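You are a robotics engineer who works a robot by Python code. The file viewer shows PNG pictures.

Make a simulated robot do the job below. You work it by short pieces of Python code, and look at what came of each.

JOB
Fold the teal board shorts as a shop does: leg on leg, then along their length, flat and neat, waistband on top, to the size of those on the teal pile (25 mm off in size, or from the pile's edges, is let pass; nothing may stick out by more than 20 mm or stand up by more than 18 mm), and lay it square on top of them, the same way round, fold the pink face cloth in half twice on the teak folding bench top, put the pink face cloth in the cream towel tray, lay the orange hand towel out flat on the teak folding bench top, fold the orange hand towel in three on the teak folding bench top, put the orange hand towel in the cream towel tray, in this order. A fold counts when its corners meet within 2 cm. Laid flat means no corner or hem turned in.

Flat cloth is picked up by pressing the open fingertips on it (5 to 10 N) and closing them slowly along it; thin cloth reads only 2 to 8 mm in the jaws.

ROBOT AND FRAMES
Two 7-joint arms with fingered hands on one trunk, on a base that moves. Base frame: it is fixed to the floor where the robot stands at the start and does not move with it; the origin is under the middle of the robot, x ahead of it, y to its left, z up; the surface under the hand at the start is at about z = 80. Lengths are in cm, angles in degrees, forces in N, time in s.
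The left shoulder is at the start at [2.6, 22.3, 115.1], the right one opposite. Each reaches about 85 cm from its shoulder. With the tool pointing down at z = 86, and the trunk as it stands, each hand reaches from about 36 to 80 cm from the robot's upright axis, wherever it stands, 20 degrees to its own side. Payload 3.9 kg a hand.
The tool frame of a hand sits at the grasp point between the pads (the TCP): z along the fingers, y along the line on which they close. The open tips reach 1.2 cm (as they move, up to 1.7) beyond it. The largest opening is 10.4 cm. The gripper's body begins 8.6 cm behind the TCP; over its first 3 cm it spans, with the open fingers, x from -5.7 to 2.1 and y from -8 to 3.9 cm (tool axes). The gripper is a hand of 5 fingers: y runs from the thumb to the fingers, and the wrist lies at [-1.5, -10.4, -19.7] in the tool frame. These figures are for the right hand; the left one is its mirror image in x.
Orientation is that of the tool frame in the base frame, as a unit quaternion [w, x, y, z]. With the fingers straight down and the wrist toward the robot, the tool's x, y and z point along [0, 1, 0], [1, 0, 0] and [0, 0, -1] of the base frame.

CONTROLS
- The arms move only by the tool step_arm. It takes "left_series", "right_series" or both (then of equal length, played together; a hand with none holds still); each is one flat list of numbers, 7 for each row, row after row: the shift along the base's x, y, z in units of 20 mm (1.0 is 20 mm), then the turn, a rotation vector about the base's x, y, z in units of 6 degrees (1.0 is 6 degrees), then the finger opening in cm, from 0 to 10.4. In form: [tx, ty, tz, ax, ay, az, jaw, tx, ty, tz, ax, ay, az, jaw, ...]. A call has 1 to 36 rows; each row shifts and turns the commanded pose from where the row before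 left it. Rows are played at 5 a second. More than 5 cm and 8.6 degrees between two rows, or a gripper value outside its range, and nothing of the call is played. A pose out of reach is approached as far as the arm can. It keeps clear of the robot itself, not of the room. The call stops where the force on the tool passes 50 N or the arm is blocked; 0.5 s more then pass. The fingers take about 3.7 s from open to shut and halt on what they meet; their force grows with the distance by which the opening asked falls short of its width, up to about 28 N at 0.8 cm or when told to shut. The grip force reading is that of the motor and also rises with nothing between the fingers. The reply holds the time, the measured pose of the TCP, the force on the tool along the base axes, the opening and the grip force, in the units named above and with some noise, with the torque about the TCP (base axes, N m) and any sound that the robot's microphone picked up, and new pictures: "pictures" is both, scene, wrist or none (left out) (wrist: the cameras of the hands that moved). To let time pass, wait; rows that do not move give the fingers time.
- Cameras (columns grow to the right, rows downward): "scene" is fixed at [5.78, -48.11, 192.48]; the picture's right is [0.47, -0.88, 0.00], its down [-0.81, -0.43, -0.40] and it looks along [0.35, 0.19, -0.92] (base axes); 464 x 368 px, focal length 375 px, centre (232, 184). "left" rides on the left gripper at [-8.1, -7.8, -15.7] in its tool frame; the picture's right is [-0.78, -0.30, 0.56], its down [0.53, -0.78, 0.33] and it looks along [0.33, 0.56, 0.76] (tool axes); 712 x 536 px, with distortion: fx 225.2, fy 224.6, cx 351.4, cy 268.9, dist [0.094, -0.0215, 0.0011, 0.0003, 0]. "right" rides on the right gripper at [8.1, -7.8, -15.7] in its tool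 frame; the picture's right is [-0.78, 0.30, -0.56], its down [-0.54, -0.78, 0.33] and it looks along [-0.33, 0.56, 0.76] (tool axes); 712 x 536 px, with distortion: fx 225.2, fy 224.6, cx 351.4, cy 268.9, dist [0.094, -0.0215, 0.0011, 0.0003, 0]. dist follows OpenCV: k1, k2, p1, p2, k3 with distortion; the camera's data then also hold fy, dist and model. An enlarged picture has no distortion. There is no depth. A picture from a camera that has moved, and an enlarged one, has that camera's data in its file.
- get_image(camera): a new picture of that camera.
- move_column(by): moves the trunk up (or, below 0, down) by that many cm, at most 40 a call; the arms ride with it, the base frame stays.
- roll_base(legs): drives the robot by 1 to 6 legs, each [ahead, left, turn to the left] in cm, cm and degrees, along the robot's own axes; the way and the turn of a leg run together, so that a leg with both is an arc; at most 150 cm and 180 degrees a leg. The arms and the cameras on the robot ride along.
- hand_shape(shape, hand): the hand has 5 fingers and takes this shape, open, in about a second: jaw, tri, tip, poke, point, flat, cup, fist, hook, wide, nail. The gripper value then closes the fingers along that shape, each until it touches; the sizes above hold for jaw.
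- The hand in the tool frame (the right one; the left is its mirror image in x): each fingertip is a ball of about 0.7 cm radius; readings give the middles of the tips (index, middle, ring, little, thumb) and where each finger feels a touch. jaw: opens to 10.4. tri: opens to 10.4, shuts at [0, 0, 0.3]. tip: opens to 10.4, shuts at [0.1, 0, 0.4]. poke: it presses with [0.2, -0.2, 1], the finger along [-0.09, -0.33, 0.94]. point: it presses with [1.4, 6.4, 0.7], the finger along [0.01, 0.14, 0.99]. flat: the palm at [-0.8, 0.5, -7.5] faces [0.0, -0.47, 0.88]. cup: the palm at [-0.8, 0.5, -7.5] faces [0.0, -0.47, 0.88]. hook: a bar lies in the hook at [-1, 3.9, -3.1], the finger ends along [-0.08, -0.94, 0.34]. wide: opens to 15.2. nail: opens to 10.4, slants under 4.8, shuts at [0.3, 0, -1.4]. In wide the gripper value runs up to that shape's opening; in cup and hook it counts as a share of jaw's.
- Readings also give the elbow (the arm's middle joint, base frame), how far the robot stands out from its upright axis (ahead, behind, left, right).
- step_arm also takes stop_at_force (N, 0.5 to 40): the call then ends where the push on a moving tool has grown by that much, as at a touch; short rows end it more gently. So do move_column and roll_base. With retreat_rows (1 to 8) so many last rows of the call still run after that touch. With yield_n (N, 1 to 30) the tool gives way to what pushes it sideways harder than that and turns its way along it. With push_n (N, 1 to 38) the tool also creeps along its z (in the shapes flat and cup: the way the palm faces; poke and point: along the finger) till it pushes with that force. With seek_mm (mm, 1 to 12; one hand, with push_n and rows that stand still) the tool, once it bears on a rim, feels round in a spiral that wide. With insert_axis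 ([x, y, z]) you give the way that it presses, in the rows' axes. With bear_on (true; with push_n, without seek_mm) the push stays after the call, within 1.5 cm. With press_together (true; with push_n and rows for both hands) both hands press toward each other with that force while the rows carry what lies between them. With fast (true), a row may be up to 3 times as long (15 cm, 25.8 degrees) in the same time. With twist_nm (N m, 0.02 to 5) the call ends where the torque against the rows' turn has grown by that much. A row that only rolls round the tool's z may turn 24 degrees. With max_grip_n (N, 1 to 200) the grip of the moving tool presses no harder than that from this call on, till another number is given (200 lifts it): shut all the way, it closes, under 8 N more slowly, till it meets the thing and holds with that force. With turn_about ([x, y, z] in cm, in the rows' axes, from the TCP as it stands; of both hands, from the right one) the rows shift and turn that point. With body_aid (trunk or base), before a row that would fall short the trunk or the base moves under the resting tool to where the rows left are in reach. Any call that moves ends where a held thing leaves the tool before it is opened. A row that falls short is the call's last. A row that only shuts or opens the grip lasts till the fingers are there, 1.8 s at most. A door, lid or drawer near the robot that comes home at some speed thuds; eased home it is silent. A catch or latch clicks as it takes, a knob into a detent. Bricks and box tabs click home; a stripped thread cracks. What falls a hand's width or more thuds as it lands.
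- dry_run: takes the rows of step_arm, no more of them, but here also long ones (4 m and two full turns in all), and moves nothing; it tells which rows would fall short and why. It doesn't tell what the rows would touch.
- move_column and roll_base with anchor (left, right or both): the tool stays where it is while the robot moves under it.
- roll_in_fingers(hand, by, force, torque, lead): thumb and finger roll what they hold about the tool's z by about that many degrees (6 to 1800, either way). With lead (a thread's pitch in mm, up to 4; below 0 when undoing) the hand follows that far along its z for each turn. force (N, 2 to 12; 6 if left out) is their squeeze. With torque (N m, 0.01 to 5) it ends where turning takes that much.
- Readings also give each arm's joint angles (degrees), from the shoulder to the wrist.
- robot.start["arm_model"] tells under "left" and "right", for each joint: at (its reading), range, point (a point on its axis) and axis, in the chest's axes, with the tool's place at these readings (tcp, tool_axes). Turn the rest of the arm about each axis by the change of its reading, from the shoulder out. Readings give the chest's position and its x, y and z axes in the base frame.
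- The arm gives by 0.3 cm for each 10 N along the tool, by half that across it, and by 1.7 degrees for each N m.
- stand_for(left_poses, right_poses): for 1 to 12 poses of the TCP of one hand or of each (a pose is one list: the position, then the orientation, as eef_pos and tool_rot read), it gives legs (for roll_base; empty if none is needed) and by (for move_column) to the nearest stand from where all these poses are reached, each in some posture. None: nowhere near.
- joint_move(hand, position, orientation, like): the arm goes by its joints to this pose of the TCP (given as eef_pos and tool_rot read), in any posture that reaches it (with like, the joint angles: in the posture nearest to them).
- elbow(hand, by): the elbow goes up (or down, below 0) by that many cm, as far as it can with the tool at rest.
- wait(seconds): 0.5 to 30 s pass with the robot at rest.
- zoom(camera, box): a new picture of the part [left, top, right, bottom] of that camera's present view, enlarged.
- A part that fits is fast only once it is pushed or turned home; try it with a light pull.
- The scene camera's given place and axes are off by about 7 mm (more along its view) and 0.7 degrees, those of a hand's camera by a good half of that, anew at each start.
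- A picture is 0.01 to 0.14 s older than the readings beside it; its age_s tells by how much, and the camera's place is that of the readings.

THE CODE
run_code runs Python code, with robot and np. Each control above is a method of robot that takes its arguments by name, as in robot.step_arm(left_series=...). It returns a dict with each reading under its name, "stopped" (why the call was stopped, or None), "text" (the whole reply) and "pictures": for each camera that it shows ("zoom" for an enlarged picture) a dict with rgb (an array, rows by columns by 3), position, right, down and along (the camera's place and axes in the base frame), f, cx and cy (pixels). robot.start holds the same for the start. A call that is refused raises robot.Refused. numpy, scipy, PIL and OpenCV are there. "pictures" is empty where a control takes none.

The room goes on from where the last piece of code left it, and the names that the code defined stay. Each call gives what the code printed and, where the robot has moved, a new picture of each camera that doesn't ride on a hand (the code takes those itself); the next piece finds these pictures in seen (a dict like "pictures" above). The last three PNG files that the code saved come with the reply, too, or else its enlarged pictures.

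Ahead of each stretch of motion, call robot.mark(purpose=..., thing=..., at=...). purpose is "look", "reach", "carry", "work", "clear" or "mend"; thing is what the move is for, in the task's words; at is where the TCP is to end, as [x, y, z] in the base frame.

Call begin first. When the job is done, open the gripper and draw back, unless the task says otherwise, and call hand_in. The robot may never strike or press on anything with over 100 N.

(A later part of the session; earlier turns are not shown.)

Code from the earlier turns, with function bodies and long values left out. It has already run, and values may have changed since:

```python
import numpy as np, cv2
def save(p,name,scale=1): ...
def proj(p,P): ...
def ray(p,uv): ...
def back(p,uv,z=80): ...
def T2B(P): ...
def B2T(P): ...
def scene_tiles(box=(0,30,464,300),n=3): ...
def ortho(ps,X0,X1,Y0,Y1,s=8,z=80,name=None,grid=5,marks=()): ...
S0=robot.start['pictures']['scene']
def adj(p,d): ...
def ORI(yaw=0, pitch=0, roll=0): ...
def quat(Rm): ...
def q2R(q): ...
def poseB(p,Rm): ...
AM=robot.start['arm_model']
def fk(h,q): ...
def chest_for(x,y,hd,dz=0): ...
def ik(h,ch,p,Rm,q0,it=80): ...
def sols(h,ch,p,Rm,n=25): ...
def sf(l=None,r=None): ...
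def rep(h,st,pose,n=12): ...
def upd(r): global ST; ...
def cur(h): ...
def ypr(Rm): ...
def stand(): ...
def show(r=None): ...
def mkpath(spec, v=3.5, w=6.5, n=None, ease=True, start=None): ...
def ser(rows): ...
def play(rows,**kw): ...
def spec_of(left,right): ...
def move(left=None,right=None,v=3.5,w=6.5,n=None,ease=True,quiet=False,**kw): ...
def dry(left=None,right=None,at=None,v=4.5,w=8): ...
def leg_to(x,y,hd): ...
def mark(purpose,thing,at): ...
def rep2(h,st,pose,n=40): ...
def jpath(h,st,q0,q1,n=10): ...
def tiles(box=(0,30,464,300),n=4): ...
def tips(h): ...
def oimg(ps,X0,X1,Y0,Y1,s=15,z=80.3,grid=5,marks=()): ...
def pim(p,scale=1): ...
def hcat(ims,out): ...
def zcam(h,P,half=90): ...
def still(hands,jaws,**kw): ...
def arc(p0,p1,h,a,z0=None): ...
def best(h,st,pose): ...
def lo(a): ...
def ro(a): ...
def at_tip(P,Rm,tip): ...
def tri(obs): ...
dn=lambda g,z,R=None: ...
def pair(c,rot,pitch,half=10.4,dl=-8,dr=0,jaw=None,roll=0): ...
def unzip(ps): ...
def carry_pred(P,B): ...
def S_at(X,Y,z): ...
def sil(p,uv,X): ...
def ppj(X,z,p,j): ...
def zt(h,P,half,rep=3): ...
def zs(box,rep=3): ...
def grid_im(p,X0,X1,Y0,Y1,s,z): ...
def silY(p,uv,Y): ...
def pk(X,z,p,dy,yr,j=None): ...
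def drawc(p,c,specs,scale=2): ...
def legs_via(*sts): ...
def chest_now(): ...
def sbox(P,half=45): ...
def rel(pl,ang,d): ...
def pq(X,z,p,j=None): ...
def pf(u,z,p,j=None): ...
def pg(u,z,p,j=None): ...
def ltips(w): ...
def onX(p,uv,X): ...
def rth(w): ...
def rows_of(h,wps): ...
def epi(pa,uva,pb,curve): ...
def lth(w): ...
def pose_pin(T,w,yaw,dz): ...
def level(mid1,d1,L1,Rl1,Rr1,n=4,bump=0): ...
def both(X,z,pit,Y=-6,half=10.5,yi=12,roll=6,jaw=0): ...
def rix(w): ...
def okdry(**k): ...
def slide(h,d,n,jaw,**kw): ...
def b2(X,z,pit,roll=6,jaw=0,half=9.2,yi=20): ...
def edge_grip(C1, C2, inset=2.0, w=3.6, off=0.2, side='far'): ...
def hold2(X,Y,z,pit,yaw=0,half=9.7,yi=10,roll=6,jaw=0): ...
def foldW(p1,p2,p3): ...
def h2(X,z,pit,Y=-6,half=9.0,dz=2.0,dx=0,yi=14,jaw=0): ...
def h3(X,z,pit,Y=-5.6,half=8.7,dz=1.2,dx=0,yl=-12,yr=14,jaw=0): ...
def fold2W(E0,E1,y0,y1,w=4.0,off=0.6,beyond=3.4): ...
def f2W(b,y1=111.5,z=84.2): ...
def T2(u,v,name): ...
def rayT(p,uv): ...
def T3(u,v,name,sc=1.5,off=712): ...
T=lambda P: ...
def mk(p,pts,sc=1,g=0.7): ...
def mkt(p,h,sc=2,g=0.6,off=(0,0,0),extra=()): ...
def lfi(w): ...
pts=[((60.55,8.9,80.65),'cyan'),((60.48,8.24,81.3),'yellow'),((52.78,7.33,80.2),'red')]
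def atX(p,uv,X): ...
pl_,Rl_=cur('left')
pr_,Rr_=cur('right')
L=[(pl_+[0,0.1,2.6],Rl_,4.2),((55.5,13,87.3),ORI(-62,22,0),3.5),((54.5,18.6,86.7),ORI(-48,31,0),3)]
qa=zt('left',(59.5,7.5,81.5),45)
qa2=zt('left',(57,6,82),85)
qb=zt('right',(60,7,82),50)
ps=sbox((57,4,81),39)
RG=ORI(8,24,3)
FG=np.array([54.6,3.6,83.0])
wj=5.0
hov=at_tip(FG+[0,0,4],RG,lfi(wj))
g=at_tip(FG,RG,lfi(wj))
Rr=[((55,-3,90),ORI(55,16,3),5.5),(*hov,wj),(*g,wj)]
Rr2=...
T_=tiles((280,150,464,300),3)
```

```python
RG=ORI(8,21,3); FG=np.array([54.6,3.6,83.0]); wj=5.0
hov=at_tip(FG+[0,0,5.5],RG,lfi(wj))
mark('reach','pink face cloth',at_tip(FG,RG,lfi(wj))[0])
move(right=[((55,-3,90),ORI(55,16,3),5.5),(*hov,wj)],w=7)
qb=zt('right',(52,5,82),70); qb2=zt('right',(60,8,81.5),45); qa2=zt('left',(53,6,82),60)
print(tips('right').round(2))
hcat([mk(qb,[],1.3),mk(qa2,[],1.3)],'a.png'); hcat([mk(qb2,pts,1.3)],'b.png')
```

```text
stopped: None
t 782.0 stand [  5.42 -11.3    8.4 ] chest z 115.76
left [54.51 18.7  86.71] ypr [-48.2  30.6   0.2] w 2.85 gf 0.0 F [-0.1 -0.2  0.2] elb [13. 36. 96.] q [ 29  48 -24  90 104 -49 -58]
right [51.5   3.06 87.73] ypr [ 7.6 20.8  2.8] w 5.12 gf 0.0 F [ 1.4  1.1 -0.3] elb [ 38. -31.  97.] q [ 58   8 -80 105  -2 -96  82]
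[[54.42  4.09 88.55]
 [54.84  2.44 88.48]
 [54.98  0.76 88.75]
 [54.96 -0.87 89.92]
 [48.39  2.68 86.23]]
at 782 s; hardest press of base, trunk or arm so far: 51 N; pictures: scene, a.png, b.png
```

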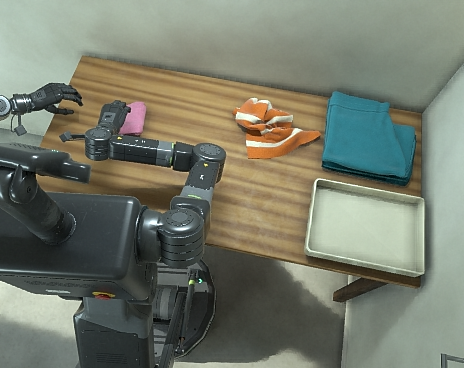

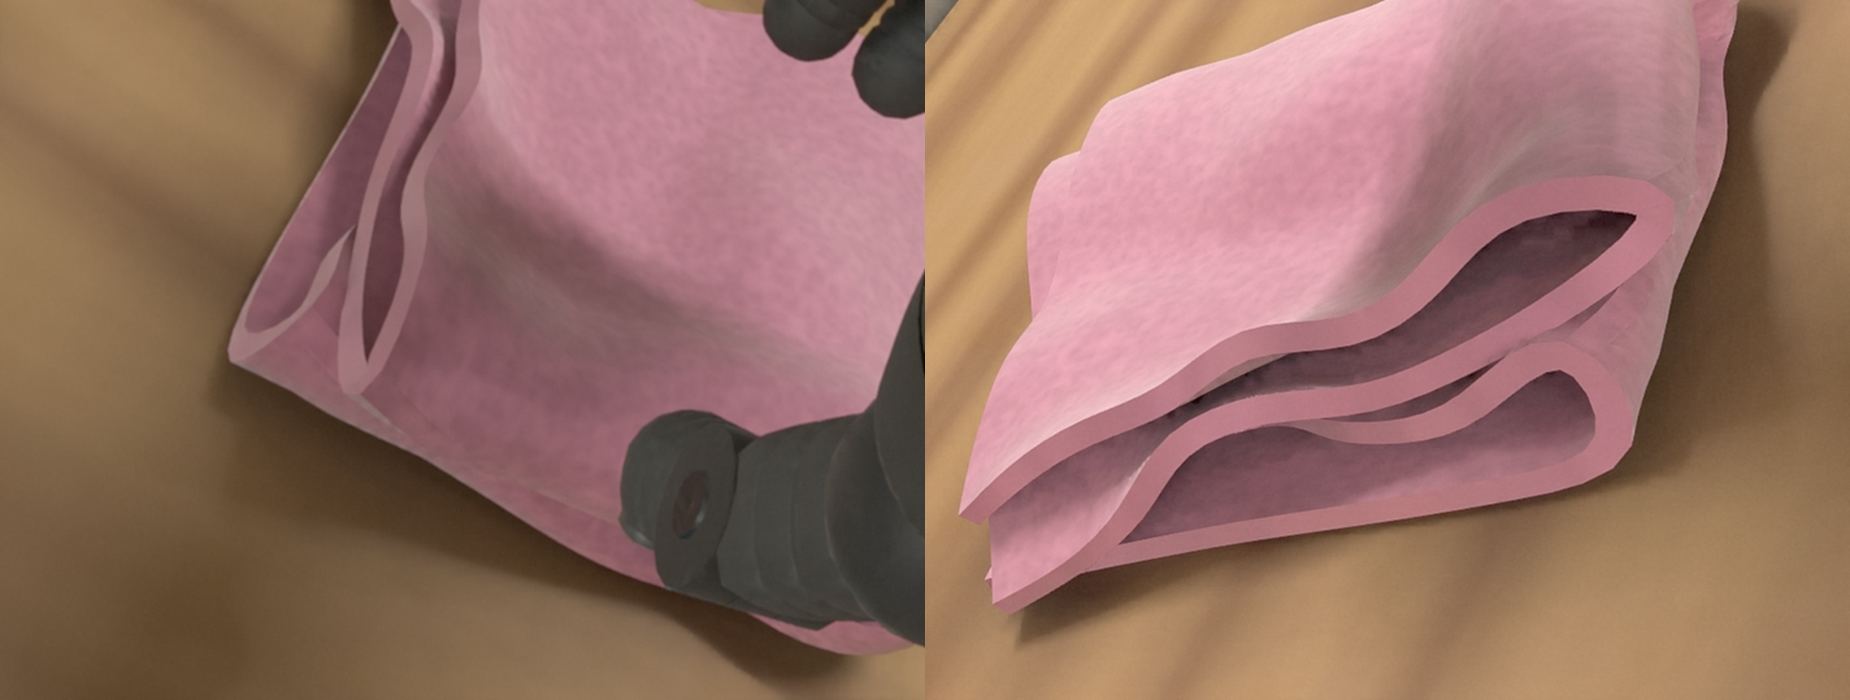

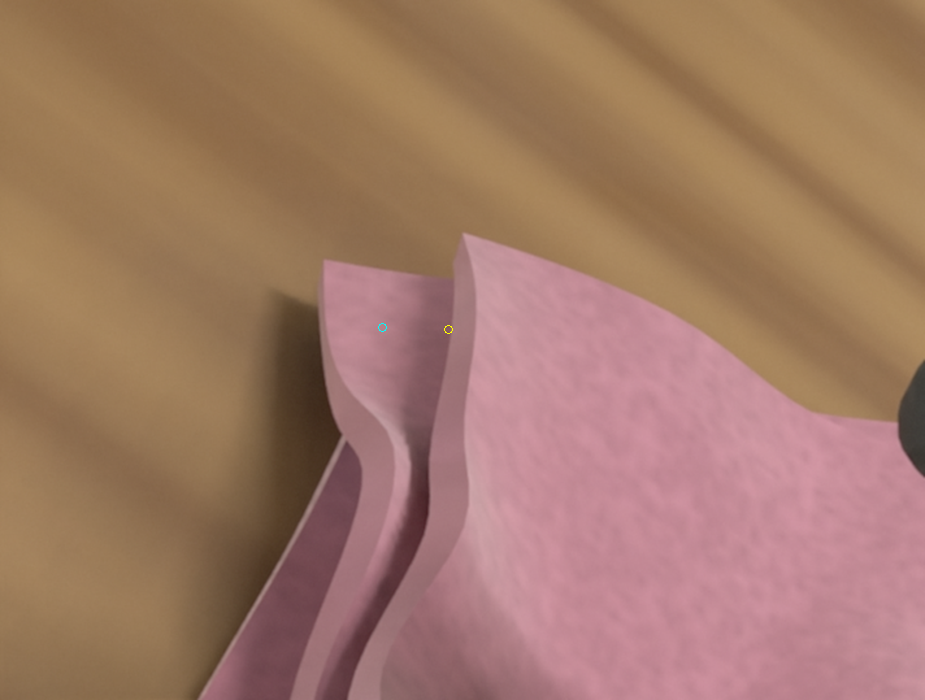

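```python
f=lambda *a: np.array(a)/1.3
print('top tube',tri([(qb,f(360,375)),(qa2,f(1655-925,211))]))
print('low tube',tri([(qb,f(241,343)),(qa2,f(1613-925,432))]))
print('AR',tri([(qb2,f(464,233)),(qa,f(364,379))]))
print('BR',tri([(qb2,f(324,260)),(qa,f(410,498))]))
dry(right=[(*at_tip(FG,RG,lfi(wj)),wj),((53,3,83),ORI(8,28,3),0),((53,3,92),ORI(8,40,3),0),((50,-35,98),ORI(-35,45,0),0),((36,-74,96),ORI(-88,40,0),0),((34,-82,89),ORI(-90,32,0),0),((34,-78,82.5),ORI(-90,24,0),0)])
print(AM['right']['range'])
```

```text
top tube (array([49.22,  6.26, 83.76]), [18.2, 19.4])
low tube (array([50.28,  7.57, 81.5 ]), [17.0, 18.7])
AR (array([60.42,  8.77, 82.42]), [14.7, 14.0])
BR (array([59.72,  9.89, 81.36]), [15.2, 14.7])
rows 32 every row is in reach
[[-66.0, 170.0], [-23.0, 147.0], [-147.0, 147.0], [2.0, 144.0], [-164.0, 164.0], [-115.0, 115.0], [-172.0, 172.0]]
at 782 s; hardest press of base, trunk or arm so far: 51 N; pictures: scene
```

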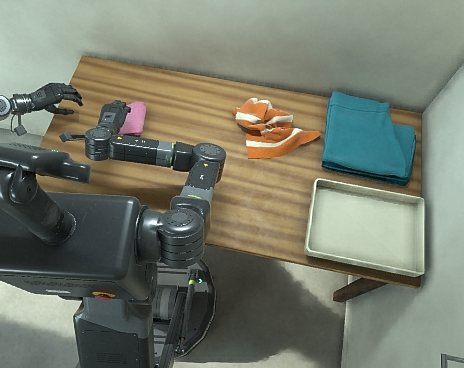

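```python
RG=ORI(8,17,3); FG=np.array([54.7,3.6,82.6]); wj=5.0
g=at_tip(FG,RG,lfi(wj)); mark('reach','pink face cloth',g[0])
move(right=[(*g,wj)],v=1.0,stop_at_force=2.5)
print(tips('right').round(2))
q1=zt('left',(54,6,82),75); q2=zt('right',(53,3,82),90)
hcat([mk(q1,pts,1.3),mk(q2,[],1.3)],'a.png')
```

```text
stopped: stopped in row 8 (right hand): the force on the tool changed by as much as was asked; the commanded pose now lies on the row's line, as far along as the tool got
t 785.2 stand [  5.42 -11.3    8.4 ] chest z 115.83
left [54.51 18.7  86.7 ] ypr [-48.2  30.6   0.2] w 2.85 gf 0.1 F [ 0.3 -0.3  0.6] elb [13. 36. 96.] q [ 29  47 -24  90 104 -49 -58]
right [51.56  3.13 82.25] ypr [ 8.1 17.3  3.1] w 5.06 gf 0.0 F [1.1 0.7 1. ] elb [ 37. -32.  95.] q [ 54   8 -81 100  -2 -89  84]
[[54.52  4.2  82.89]
 [54.94  2.55 82.8 ]
 [55.12  0.87 83.06]
 [55.18 -0.76 84.24]
 [48.6   2.73 80.99]]
at 785 s; hardest press of base, trunk or arm so far: 51 N; pictures: scene, a.png
```

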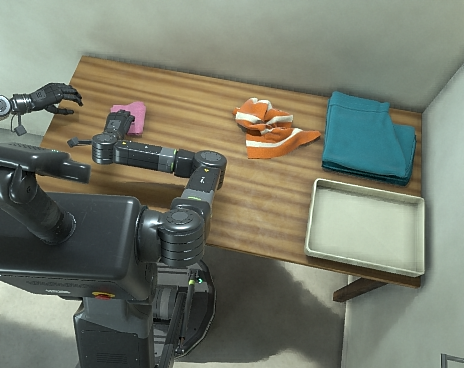

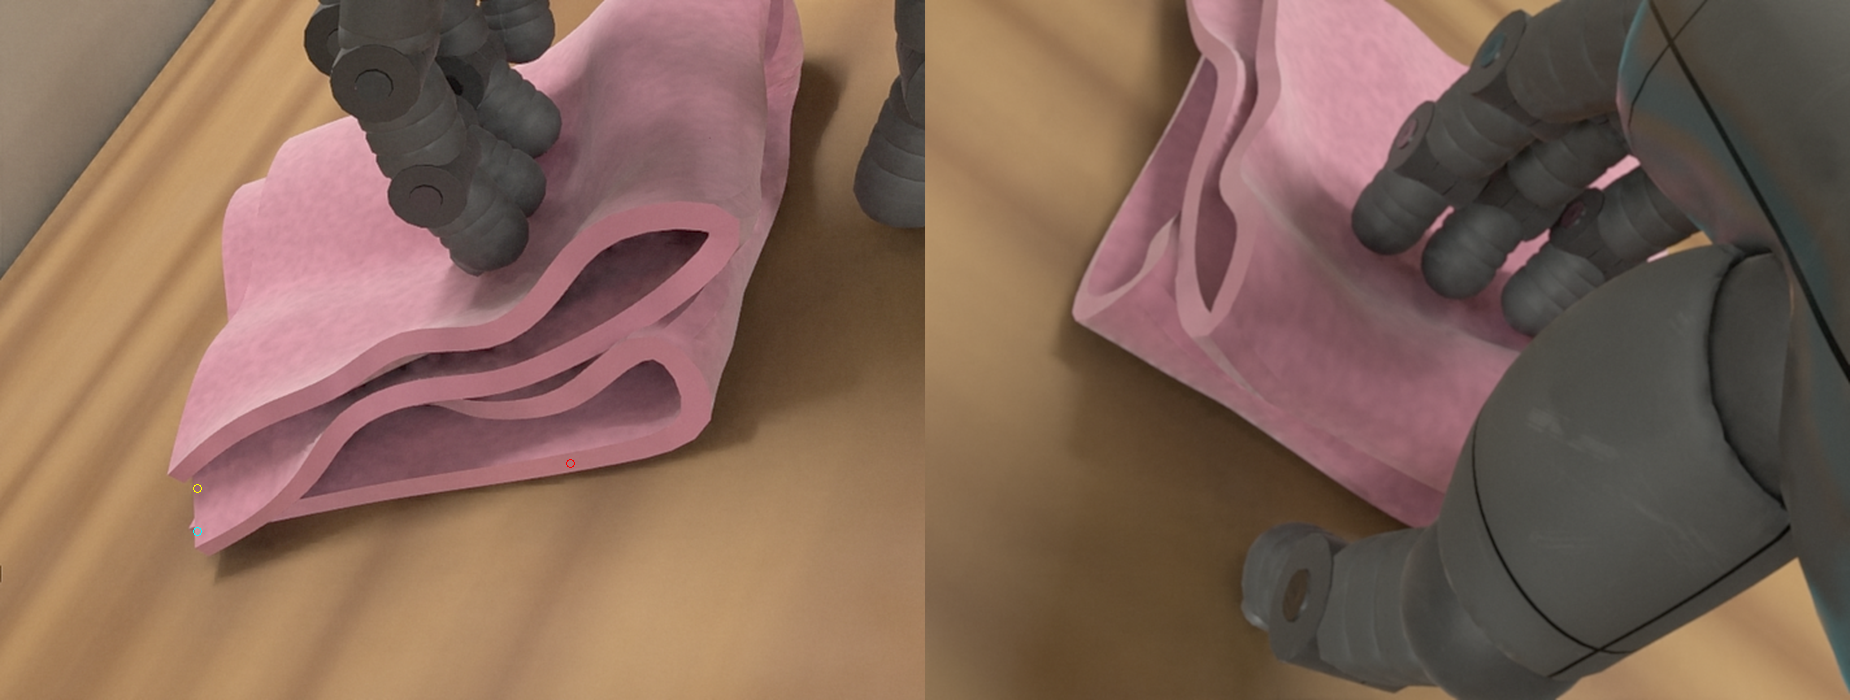

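```python
t=tips('right'); FG=t[0]*0.65+t[1]*0.35+[0,0,-0.05]
W=[(*at_tip(FG,ORI(8,p_i,3),lfi(w_)),j_) for p_i,w_,j_ in [(21.5,4.0,4.0),(25,3.2,3.2),(29.5,2.5,2.5),(31,1.8,1.8),(31,1.3,0)]]
mark('reach','pink face cloth',W[-1][0])
move(right=W,n=11,ease=False,max_grip_n=10,quiet=True); still(['right'],[0,0]); show()
print(tips('right').round(2))
q1=zt('left',(54,6,82),75); q2=zt('right',(53,3,82),90)
hcat([mk(q1,pts,1.3),mk(q2,[],1.3)],'a.png')
```

```text
t 788.9 stand [  5.42 -11.3    8.4 ] chest z 115.83
left [54.5  18.71 86.72] ypr [-48.2  30.6   0.2] w 2.85 gf 0.1 F [ 0.2 -0.3  0.5] elb [13. 36. 96.] q [ 29  47 -24  90 104 -49 -58]
right [53.41  3.45 82.46] ypr [ 8.2 31.1  2.9] w 1.47 gf 10.3 F [0.6 0.8 0.8] elb [ 36. -32.  94.] q [ 52   8 -87  97 -18 -86  90]
[[54.61  4.13 82.86]
 [55.15  2.6  83.09]
 [54.91  0.94 82.95]
 [54.65 -0.68 84.  ]
 [52.84  3.5  82.04]]
at 789 s; hardest press of base, trunk or arm so far: 51 N; pictures: scene, a.png
```

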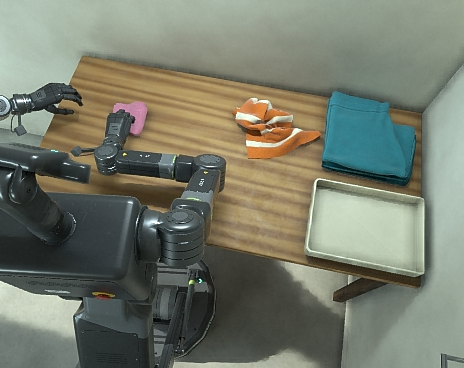

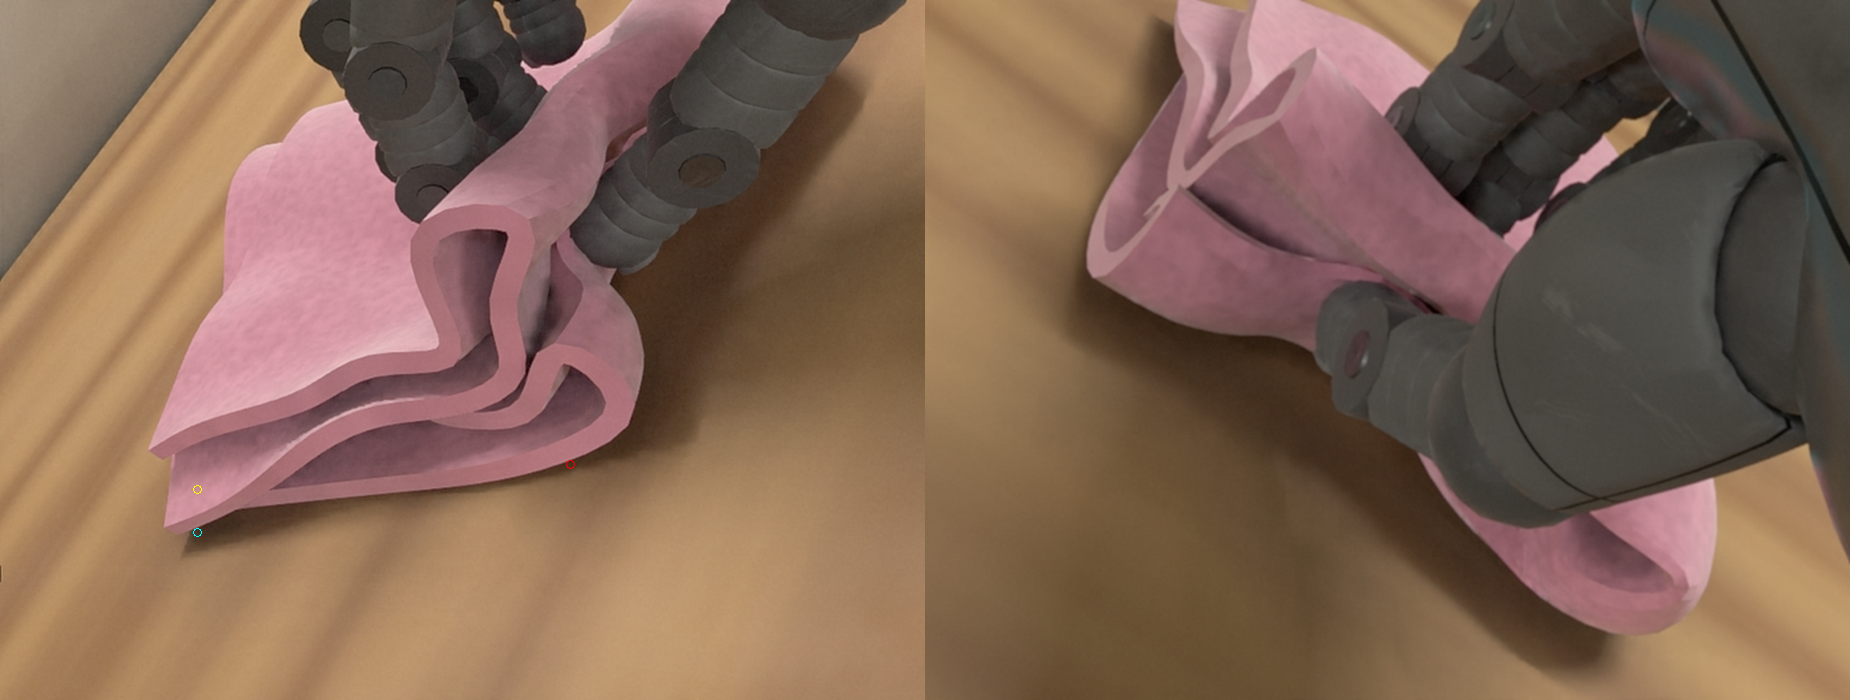

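```python
p,Rm=cur('right')
mark('carry','pink face cloth',(34,-78,82.5))
move(right=[(p+[0.2,0,4.0],ORI(8,43,3),0)],v=1.0,w=3)
print(tips('right').round(2))
q1=zt('left',(55,6,84),85); q2=zt('right',(53,3,85),100)
hcat([mk(q1,pts,1.3),mk(q2,[],1.3)],'a.png')
```

```text
stopped: None
t 790.6 stand [  5.42 -11.3    8.4 ] chest z 115.79
left [54.52 18.71 86.71] ypr [-48.2  30.6   0.2] w 2.85 gf 0.0 F [ 0.2 -0.4  0.3] elb [13. 36. 96.] q [ 29  47 -24  90 104 -49 -58]
right [53.56  3.42 86.4 ] ypr [ 7.8 42.9  3.3] w 1.47 gf 9.7 F [ 1.3  0.2 -0.8] elb [ 37. -32.  95.] q [ 54   9 -91 100 -29 -89  92]
[[54.78  4.2  87.09]
 [55.14  2.53 87.34]
 [54.72  0.88 86.95]
 [54.38 -0.85 87.9 ]
 [53.09  3.48 85.88]]
at 791 s; hardest press of base, trunk or arm so far: 51 N; pictures: scene, a.png
```

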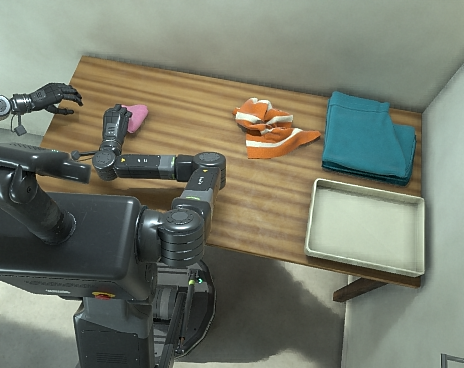

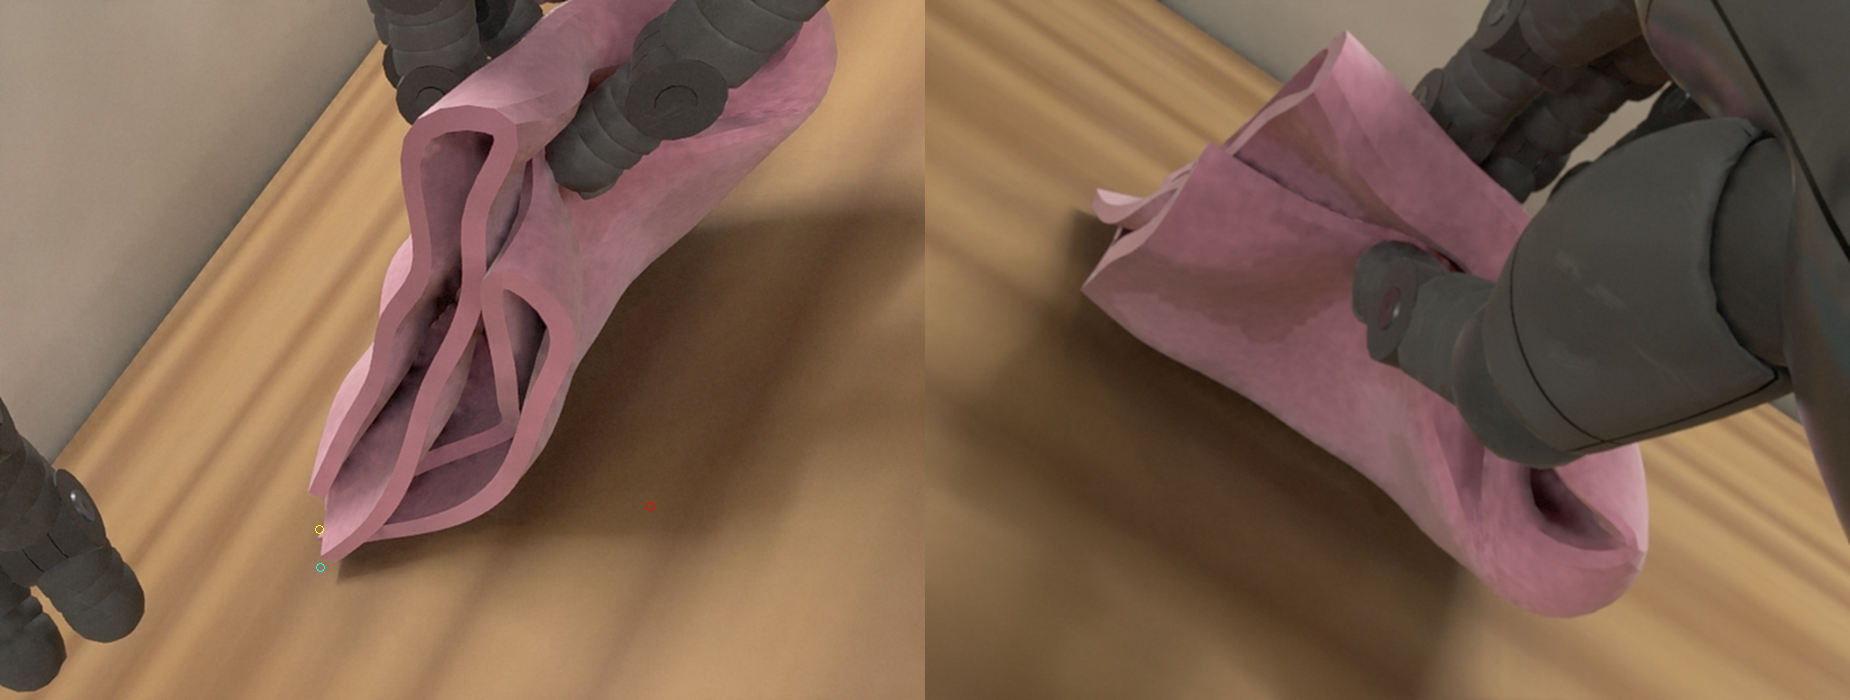

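```python
Rr=[((54.5,3,93),ORI(7,52,3),0),((54,-10,98),ORI(-5,55,2),0),((48,-45,99),ORI(-45,55,0),0),((36,-76,98),ORI(-85,55,0),0),((35,-84,95),ORI(-90,55,0),0)]
ok=okdry(right=Rr+[((35,-84,89),ORI(-90,48,0),0),((35,-79,83),ORI(-90,26,0),0)])
if ok:
    mark('carry','pink face cloth',(35,-79,83))
    move(right=Rr,v=3.6,w=5)
    print(tips('right').round(2))
    q2=zt('right',(35,-86,92),110); ps=sbox((35,-84,90),45)
    hcat([mk(q2,[],1.3),pim(ps,2)],'a.png')
```

```text
stopped: None
t 797.5 stand [  5.42 -11.3    8.4 ] chest z 115.82
left [54.4  18.54 86.83] ypr [-48.2  30.6   0.4] w 2.85 gf 0.1 F [-0.1 -0.4  0.1] elb [13. 36. 96.] q [ 29  47 -24  90 104 -50 -58]
right [ 35.06 -83.98  95.01] ypr [-90.3  54.7   0.2] w 0.83 gf 9.4 F [ 0.9  0.7 -0.1] elb [  4. -57.  94.] q [-27  42  39 107 -40 -84  81]
[[ 35.64 -84.98  95.69]
 [ 33.98 -85.09  95.97]
 [ 32.38 -84.49  95.58]
 [ 30.68 -83.64  96.56]
 [ 34.91 -83.6   94.24]]
at 798 s; hardest press of base, trunk or arm so far: 51 N; pictures: scene, a.png
```

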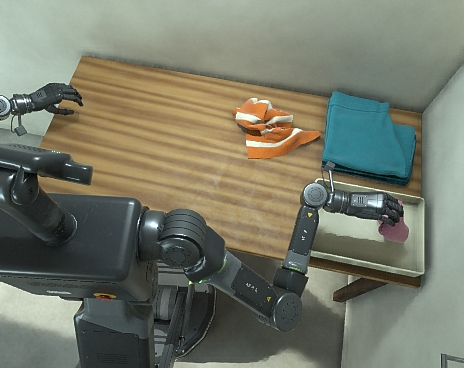

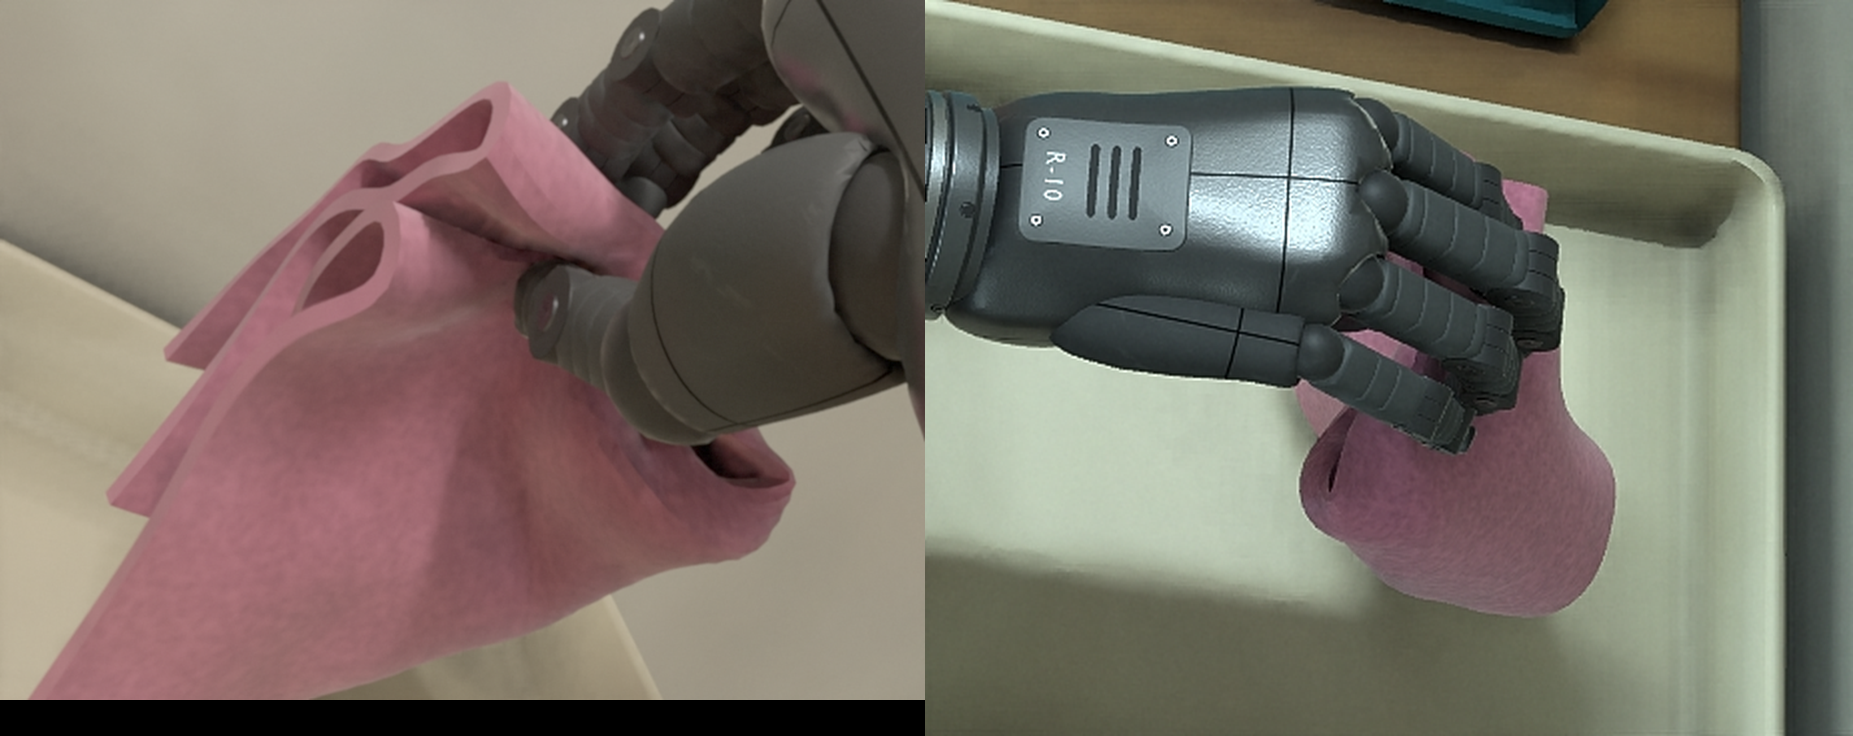

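```python
q3=zt('right',(37,-84,88),170,1); q4=zt('right',(35,-84.3,95),45)
pts2=[((x,-84,z),c) for x,c in ((39,'cyan'),(35,'yellow')) for z in (94,92,90,88,86,84,80.6)]
hcat([mk(q3,pts2,1.3),mk(q4,[],1.3,.55)],'a.png'); print(B2T(q3['position']))
```

```text
[ 43.14 -66.64  97.68]
at 798 s; hardest press of base, trunk or arm so far: 51 N; pictures: a.png
```

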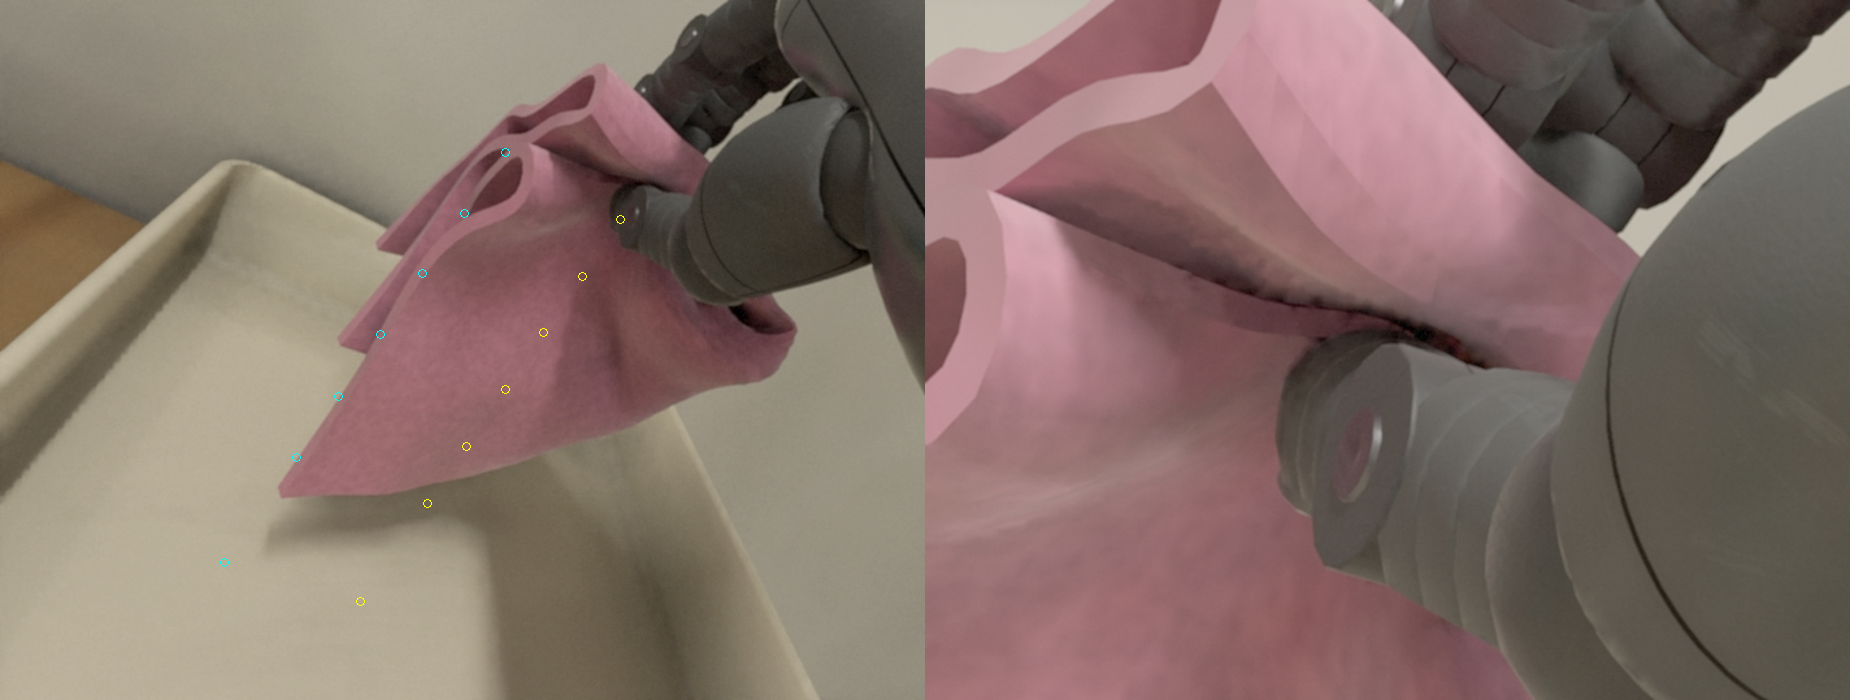

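```python
Rr=[((35,-89,93.6),ORI(-90,55,1),0),((35,-87,91.5),ORI(-90,55,2),0),((35,-83.5,88.6),ORI(-90,49,3),0),((35,-80.7,85.8),ORI(-90,39,3),0),((35,-79.5,84.3),ORI(-90,33,3),0)]
if okdry(right=Rr):
    mark('carry','pink face cloth',(35,-79,83))
    move(right=Rr[:1],v=1.8,quiet=True)
    move(right=Rr[1:],v=1.4,w=4)
    print(tips('right').round(2))
    q2=zt('right',(36,-83,83),110); ps=sbox((35,-82,83),45)
    hcat([mk(q2,[],1.3),pim(ps,2)],'a.png')
```

```text
stopped: None
t 802.0 stand [  5.42 -11.3    8.4 ] chest z 115.77
left [54.39 18.56 86.83] ypr [-48.2  30.6   0.4] w 2.85 gf 0.1 F [-0.2 -0.4 -0.1] elb [13. 36. 96.] q [ 29  48 -24  90 104 -50 -58]
right [ 35.08 -79.42  84.36] ypr [-90.2  33.2   3.5] w 0.8 gf 9.9 F [ 1.1  0.3 -0.2] elb [  3. -54.  91.] q [-25  34  38 109 -25 -82  80]
[[ 35.66 -80.49  84.54]
 [ 34.04 -80.83  84.67]
 [ 32.4  -80.17  84.63]
 [ 30.64 -79.82  85.7 ]
 [ 34.94 -78.79  83.78]]
at 802 s; hardest press of base, trunk or arm so far: 51 N; pictures: scene, a.png
```

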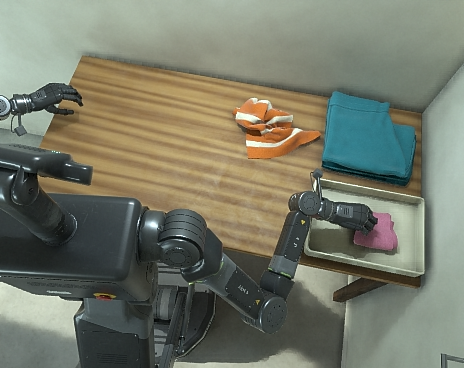

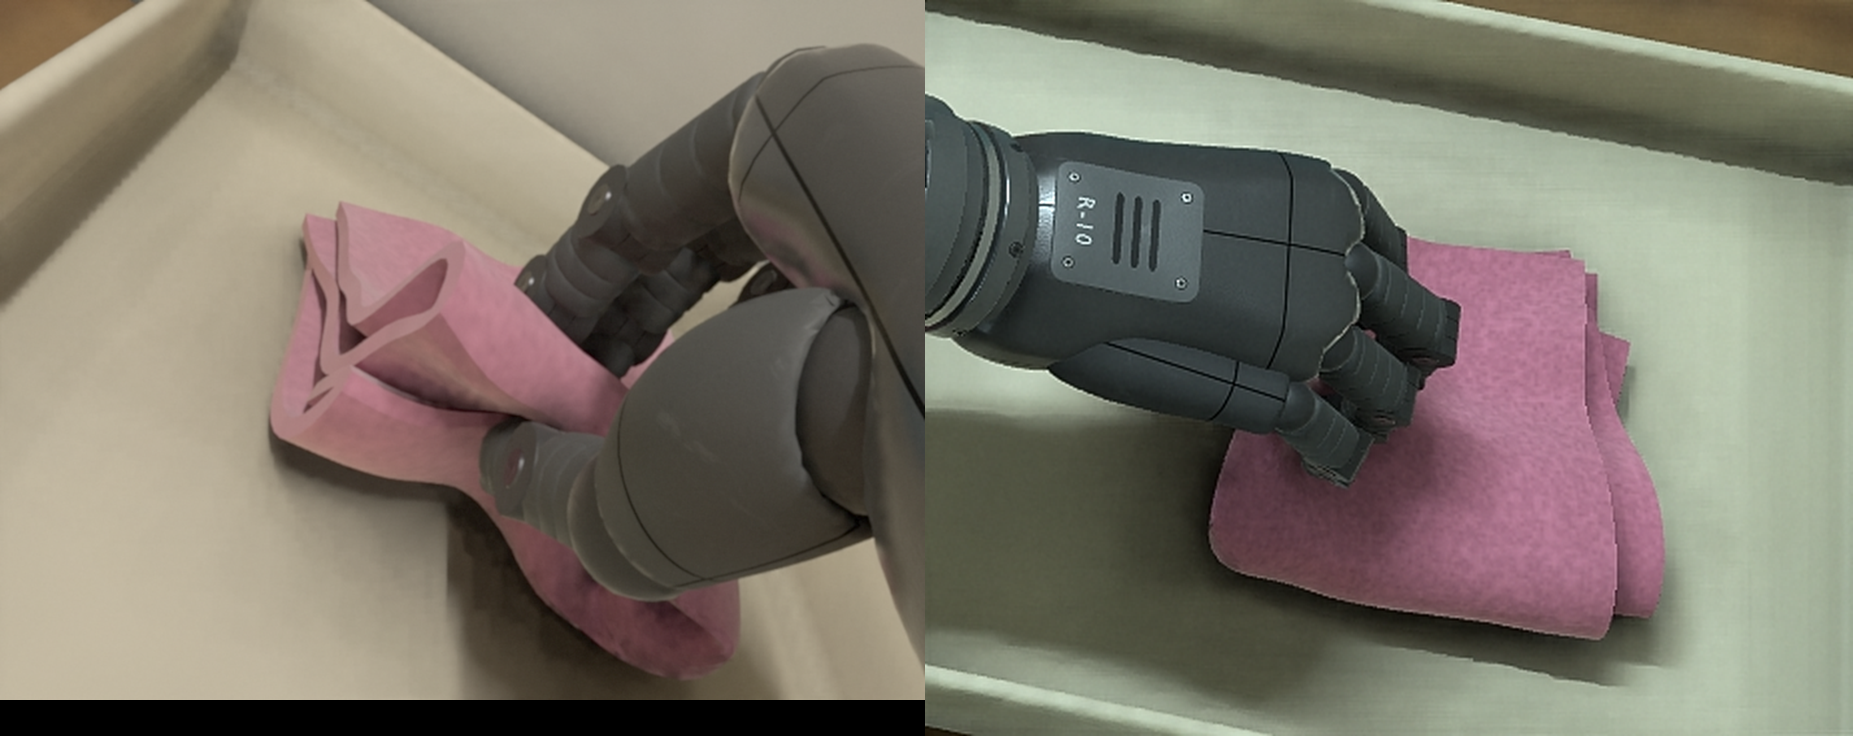

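```python
u=proj(S0,T2B(np.array([38,-87,81.5]))); print(u)
ps=zs([int(u[0]-30),int(u[1]-24),int(u[0]+30),int(u[1]+24)],6); q2=zt('right',(39,-86,82),45)
hcat([mk(ps,[],2.2,.8),mk(q2,[],1.25)],'a.png')
oimg([ps],30,44,-92,-80,s=60,z=81.3,grid=1).save('b.png')
```

```text
[387.09 220.95]
at 802 s; hardest press of base, trunk or arm so far: 51 N; pictures: a.png, b.png
```

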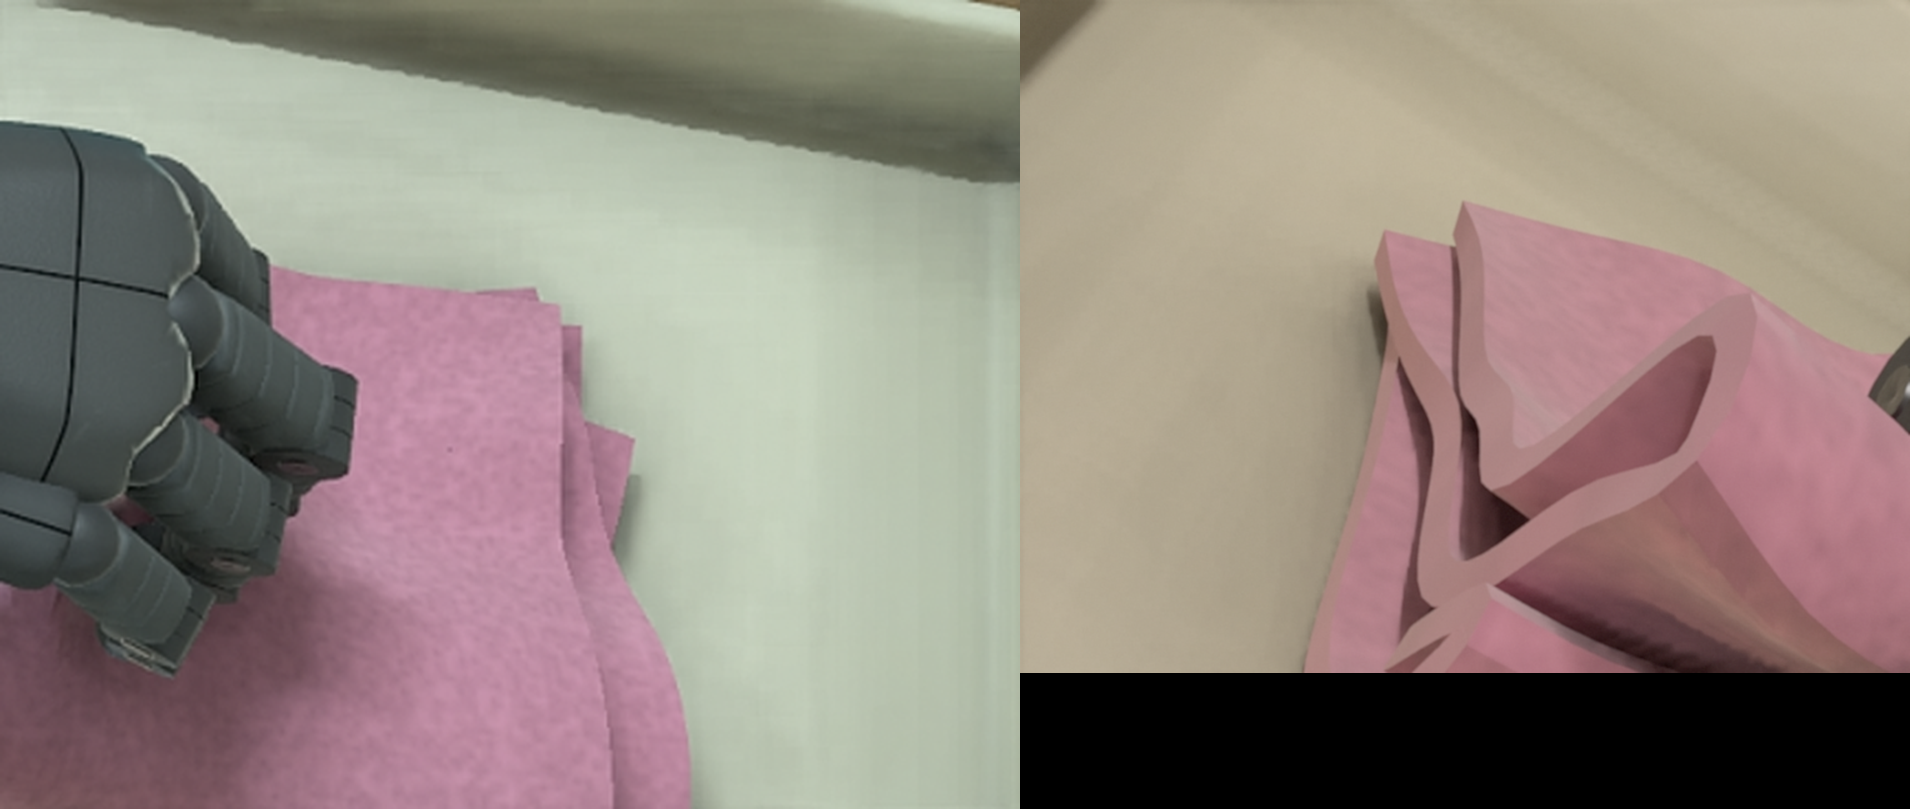

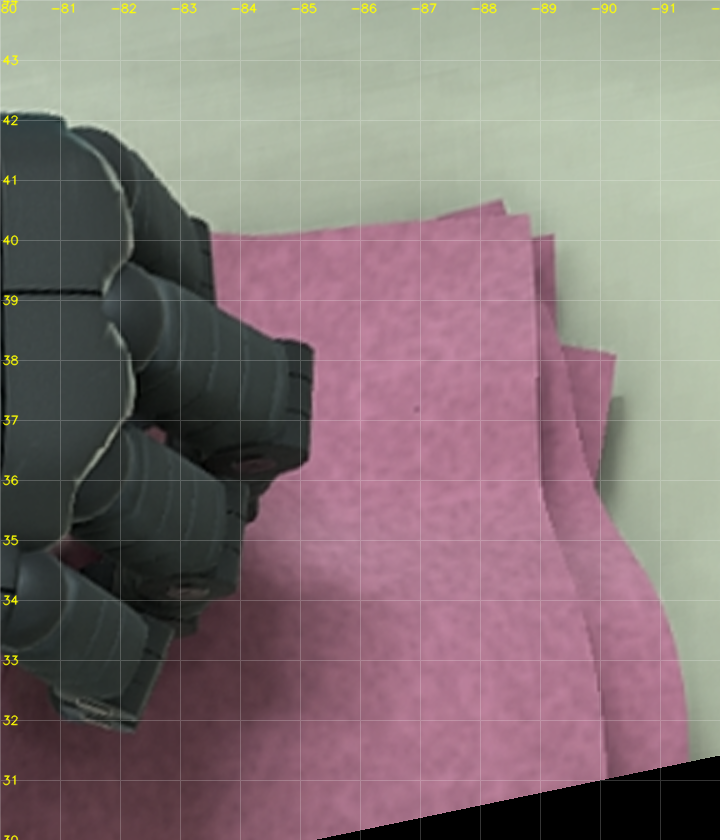

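```python
g=lambda x,y: np.array([x-1020,y])/1.25; s_=lambda x,y: np.array([x,y])/2.2
P={'P1':s_(536,288),'P2':s_(560,305),'P3':s_(582,326),'P4':s_(634,439)}
for k,v in P.items():
    print(k,'with AR',tri([(ps,v),(q2,g(1465,203))]),'with BR',tri([(ps,v),(q2,g(1385,232))]))
print(B2T(q2['position']))
for z in (80.6,80.9): print(z,[B2T(back(q2,g(*uv),z))[0].round(2).tolist() for uv in [(1305,668),(1345,520),(1372,400),(1388,330)]])
print([B2T(back(ps,v,z))[0].round(2).tolist() for v in P.values() for z in (81,82)])
```

```text
P1 with AR (array([ 39.82, -87.72,  82.74]), [5.8, 16.4]) with BR (array([ 40.31, -88.12,  81.69]), [4.9, 13.6])
P2 with AR (array([ 39.73, -88.28,  82.46]), [5.0, 13.8]) with BR (array([ 40.23, -88.7 ,  81.38]), [4.1, 11.0])
P3 with AR (array([ 39.61, -88.84,  82.16]), [3.2, 8.5]) with BR (array([ 40.12, -89.27,  81.04]), [2.2, 5.8])
P4 with AR (array([ 38.82, -90.65,  80.91]), [13.9, 35.0]) with BR (array([ 39.36, -91.14,  79.69]), [14.9, 37.1])
[ 42.19 -64.01  93.6 ]
80.6 [[39.07, -81.45, 80.6], [39.2, -83.93, 80.6], [39.38, -86.3, 80.6], [39.5, -87.89, 80.6]]
80.9 [[39.14, -81.05, 80.9], [39.26, -83.47, 80.9], [39.44, -85.79, 80.9], [39.56, -87.34, 80.9]]
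[[40.8, -88.46, 81.0], [40.37, -88.1, 82.0], [40.56, -88.91, 81.0], [40.13, -88.55, 82.0], [40.23, -89.33, 81.0], [39.8, -88.96, 82.0], [38.2, -90.35, 81.0], [37.8, -89.97, 82.0]]
at 802 s; hardest press of base, trunk or arm so far: 51 N; pictures: none, as the robot has not moved
```

```python
t=tips('right'); FG=t[0]*0.65+t[1]*0.35
F2=np.array([FG[0],FG[1],83.2])
mark('carry','pink face cloth',(35,-79.5,83))
move(right=[(*at_tip(F2,ORI(-90,27,3),lfi(0.7)),0)],v=0.5,w=3,stop_at_force=3)
t=tips('right'); FG=t[0]*0.65+t[1]*0.35; print(t.round(2))
W=[(*at_tip(FG,ORI(-90,p_i,3),lfi(w_)),w_) for p_i,w_ in [(24,2.0),(19,3.5),(14,5.0),(12,6.0)]]
mark('clear','pink face cloth',W[-1][0])
move(right=W,n=12,ease=False); still(['right'],[6.0])
print(tips('right').round(2))
q2=zt('right',(37,-82,82),100); ps=sbox((35,-84,82),39)
hcat([mk(q2,[],1.3),pim(ps,2)],'a.png')
```

```text
stopped: None
t 803.5 stand [  5.42 -11.3    8.4 ] chest z 115.77
left [54.38 18.57 86.82] ypr [-48.2  30.6   0.4] w 2.85 gf 0.0 F [-0.3 -0.3 -0.2] elb [13. 36. 96.] q [ 29  48 -24  90 104 -50 -58]
right [ 35.02 -79.53  83.11] ypr [-89.6  27.    2.6] w 0.8 gf 10.2 F [1.  0.9 2.3] elb [  3. -54.  92.] q [-24  35  40 107 -18 -83  77]
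[[ 35.61 -80.61  83.16]
 [ 33.98 -80.97  83.28]
 [ 32.35 -80.31  83.34]
 [ 30.6  -80.09  84.47]
 [ 34.87 -78.84  82.6 ]]
stopped: None
t 807.1 stand [  5.42 -11.3    8.4 ] chest z 115.82
left [54.39 18.56 86.83] ypr [-48.2  30.6   0.4] w 2.85 gf 0.0 F [-0.1 -0.4 -0.3] elb [13. 36. 96.] q [ 29  47 -24  90 104 -50 -58]
right [ 35.04 -77.08  82.75] ypr [-90.3  12.2   3.4] w 5.92 gf 0.0 F [0.9 0.2 1. ] elb [  4. -54.  92.] q [-22  36  45 109  -2 -90  70]
[[ 35.63 -80.75  83.2 ]
 [ 34.05 -80.71  83.22]
 [ 32.13 -80.88  83.32]
 [ 30.62 -80.76  84.46]
 [ 35.1  -73.47  81.61]]
at 808 s; hardest press of base, trunk or arm so far: 51 N; pictures: scene, a.png
```

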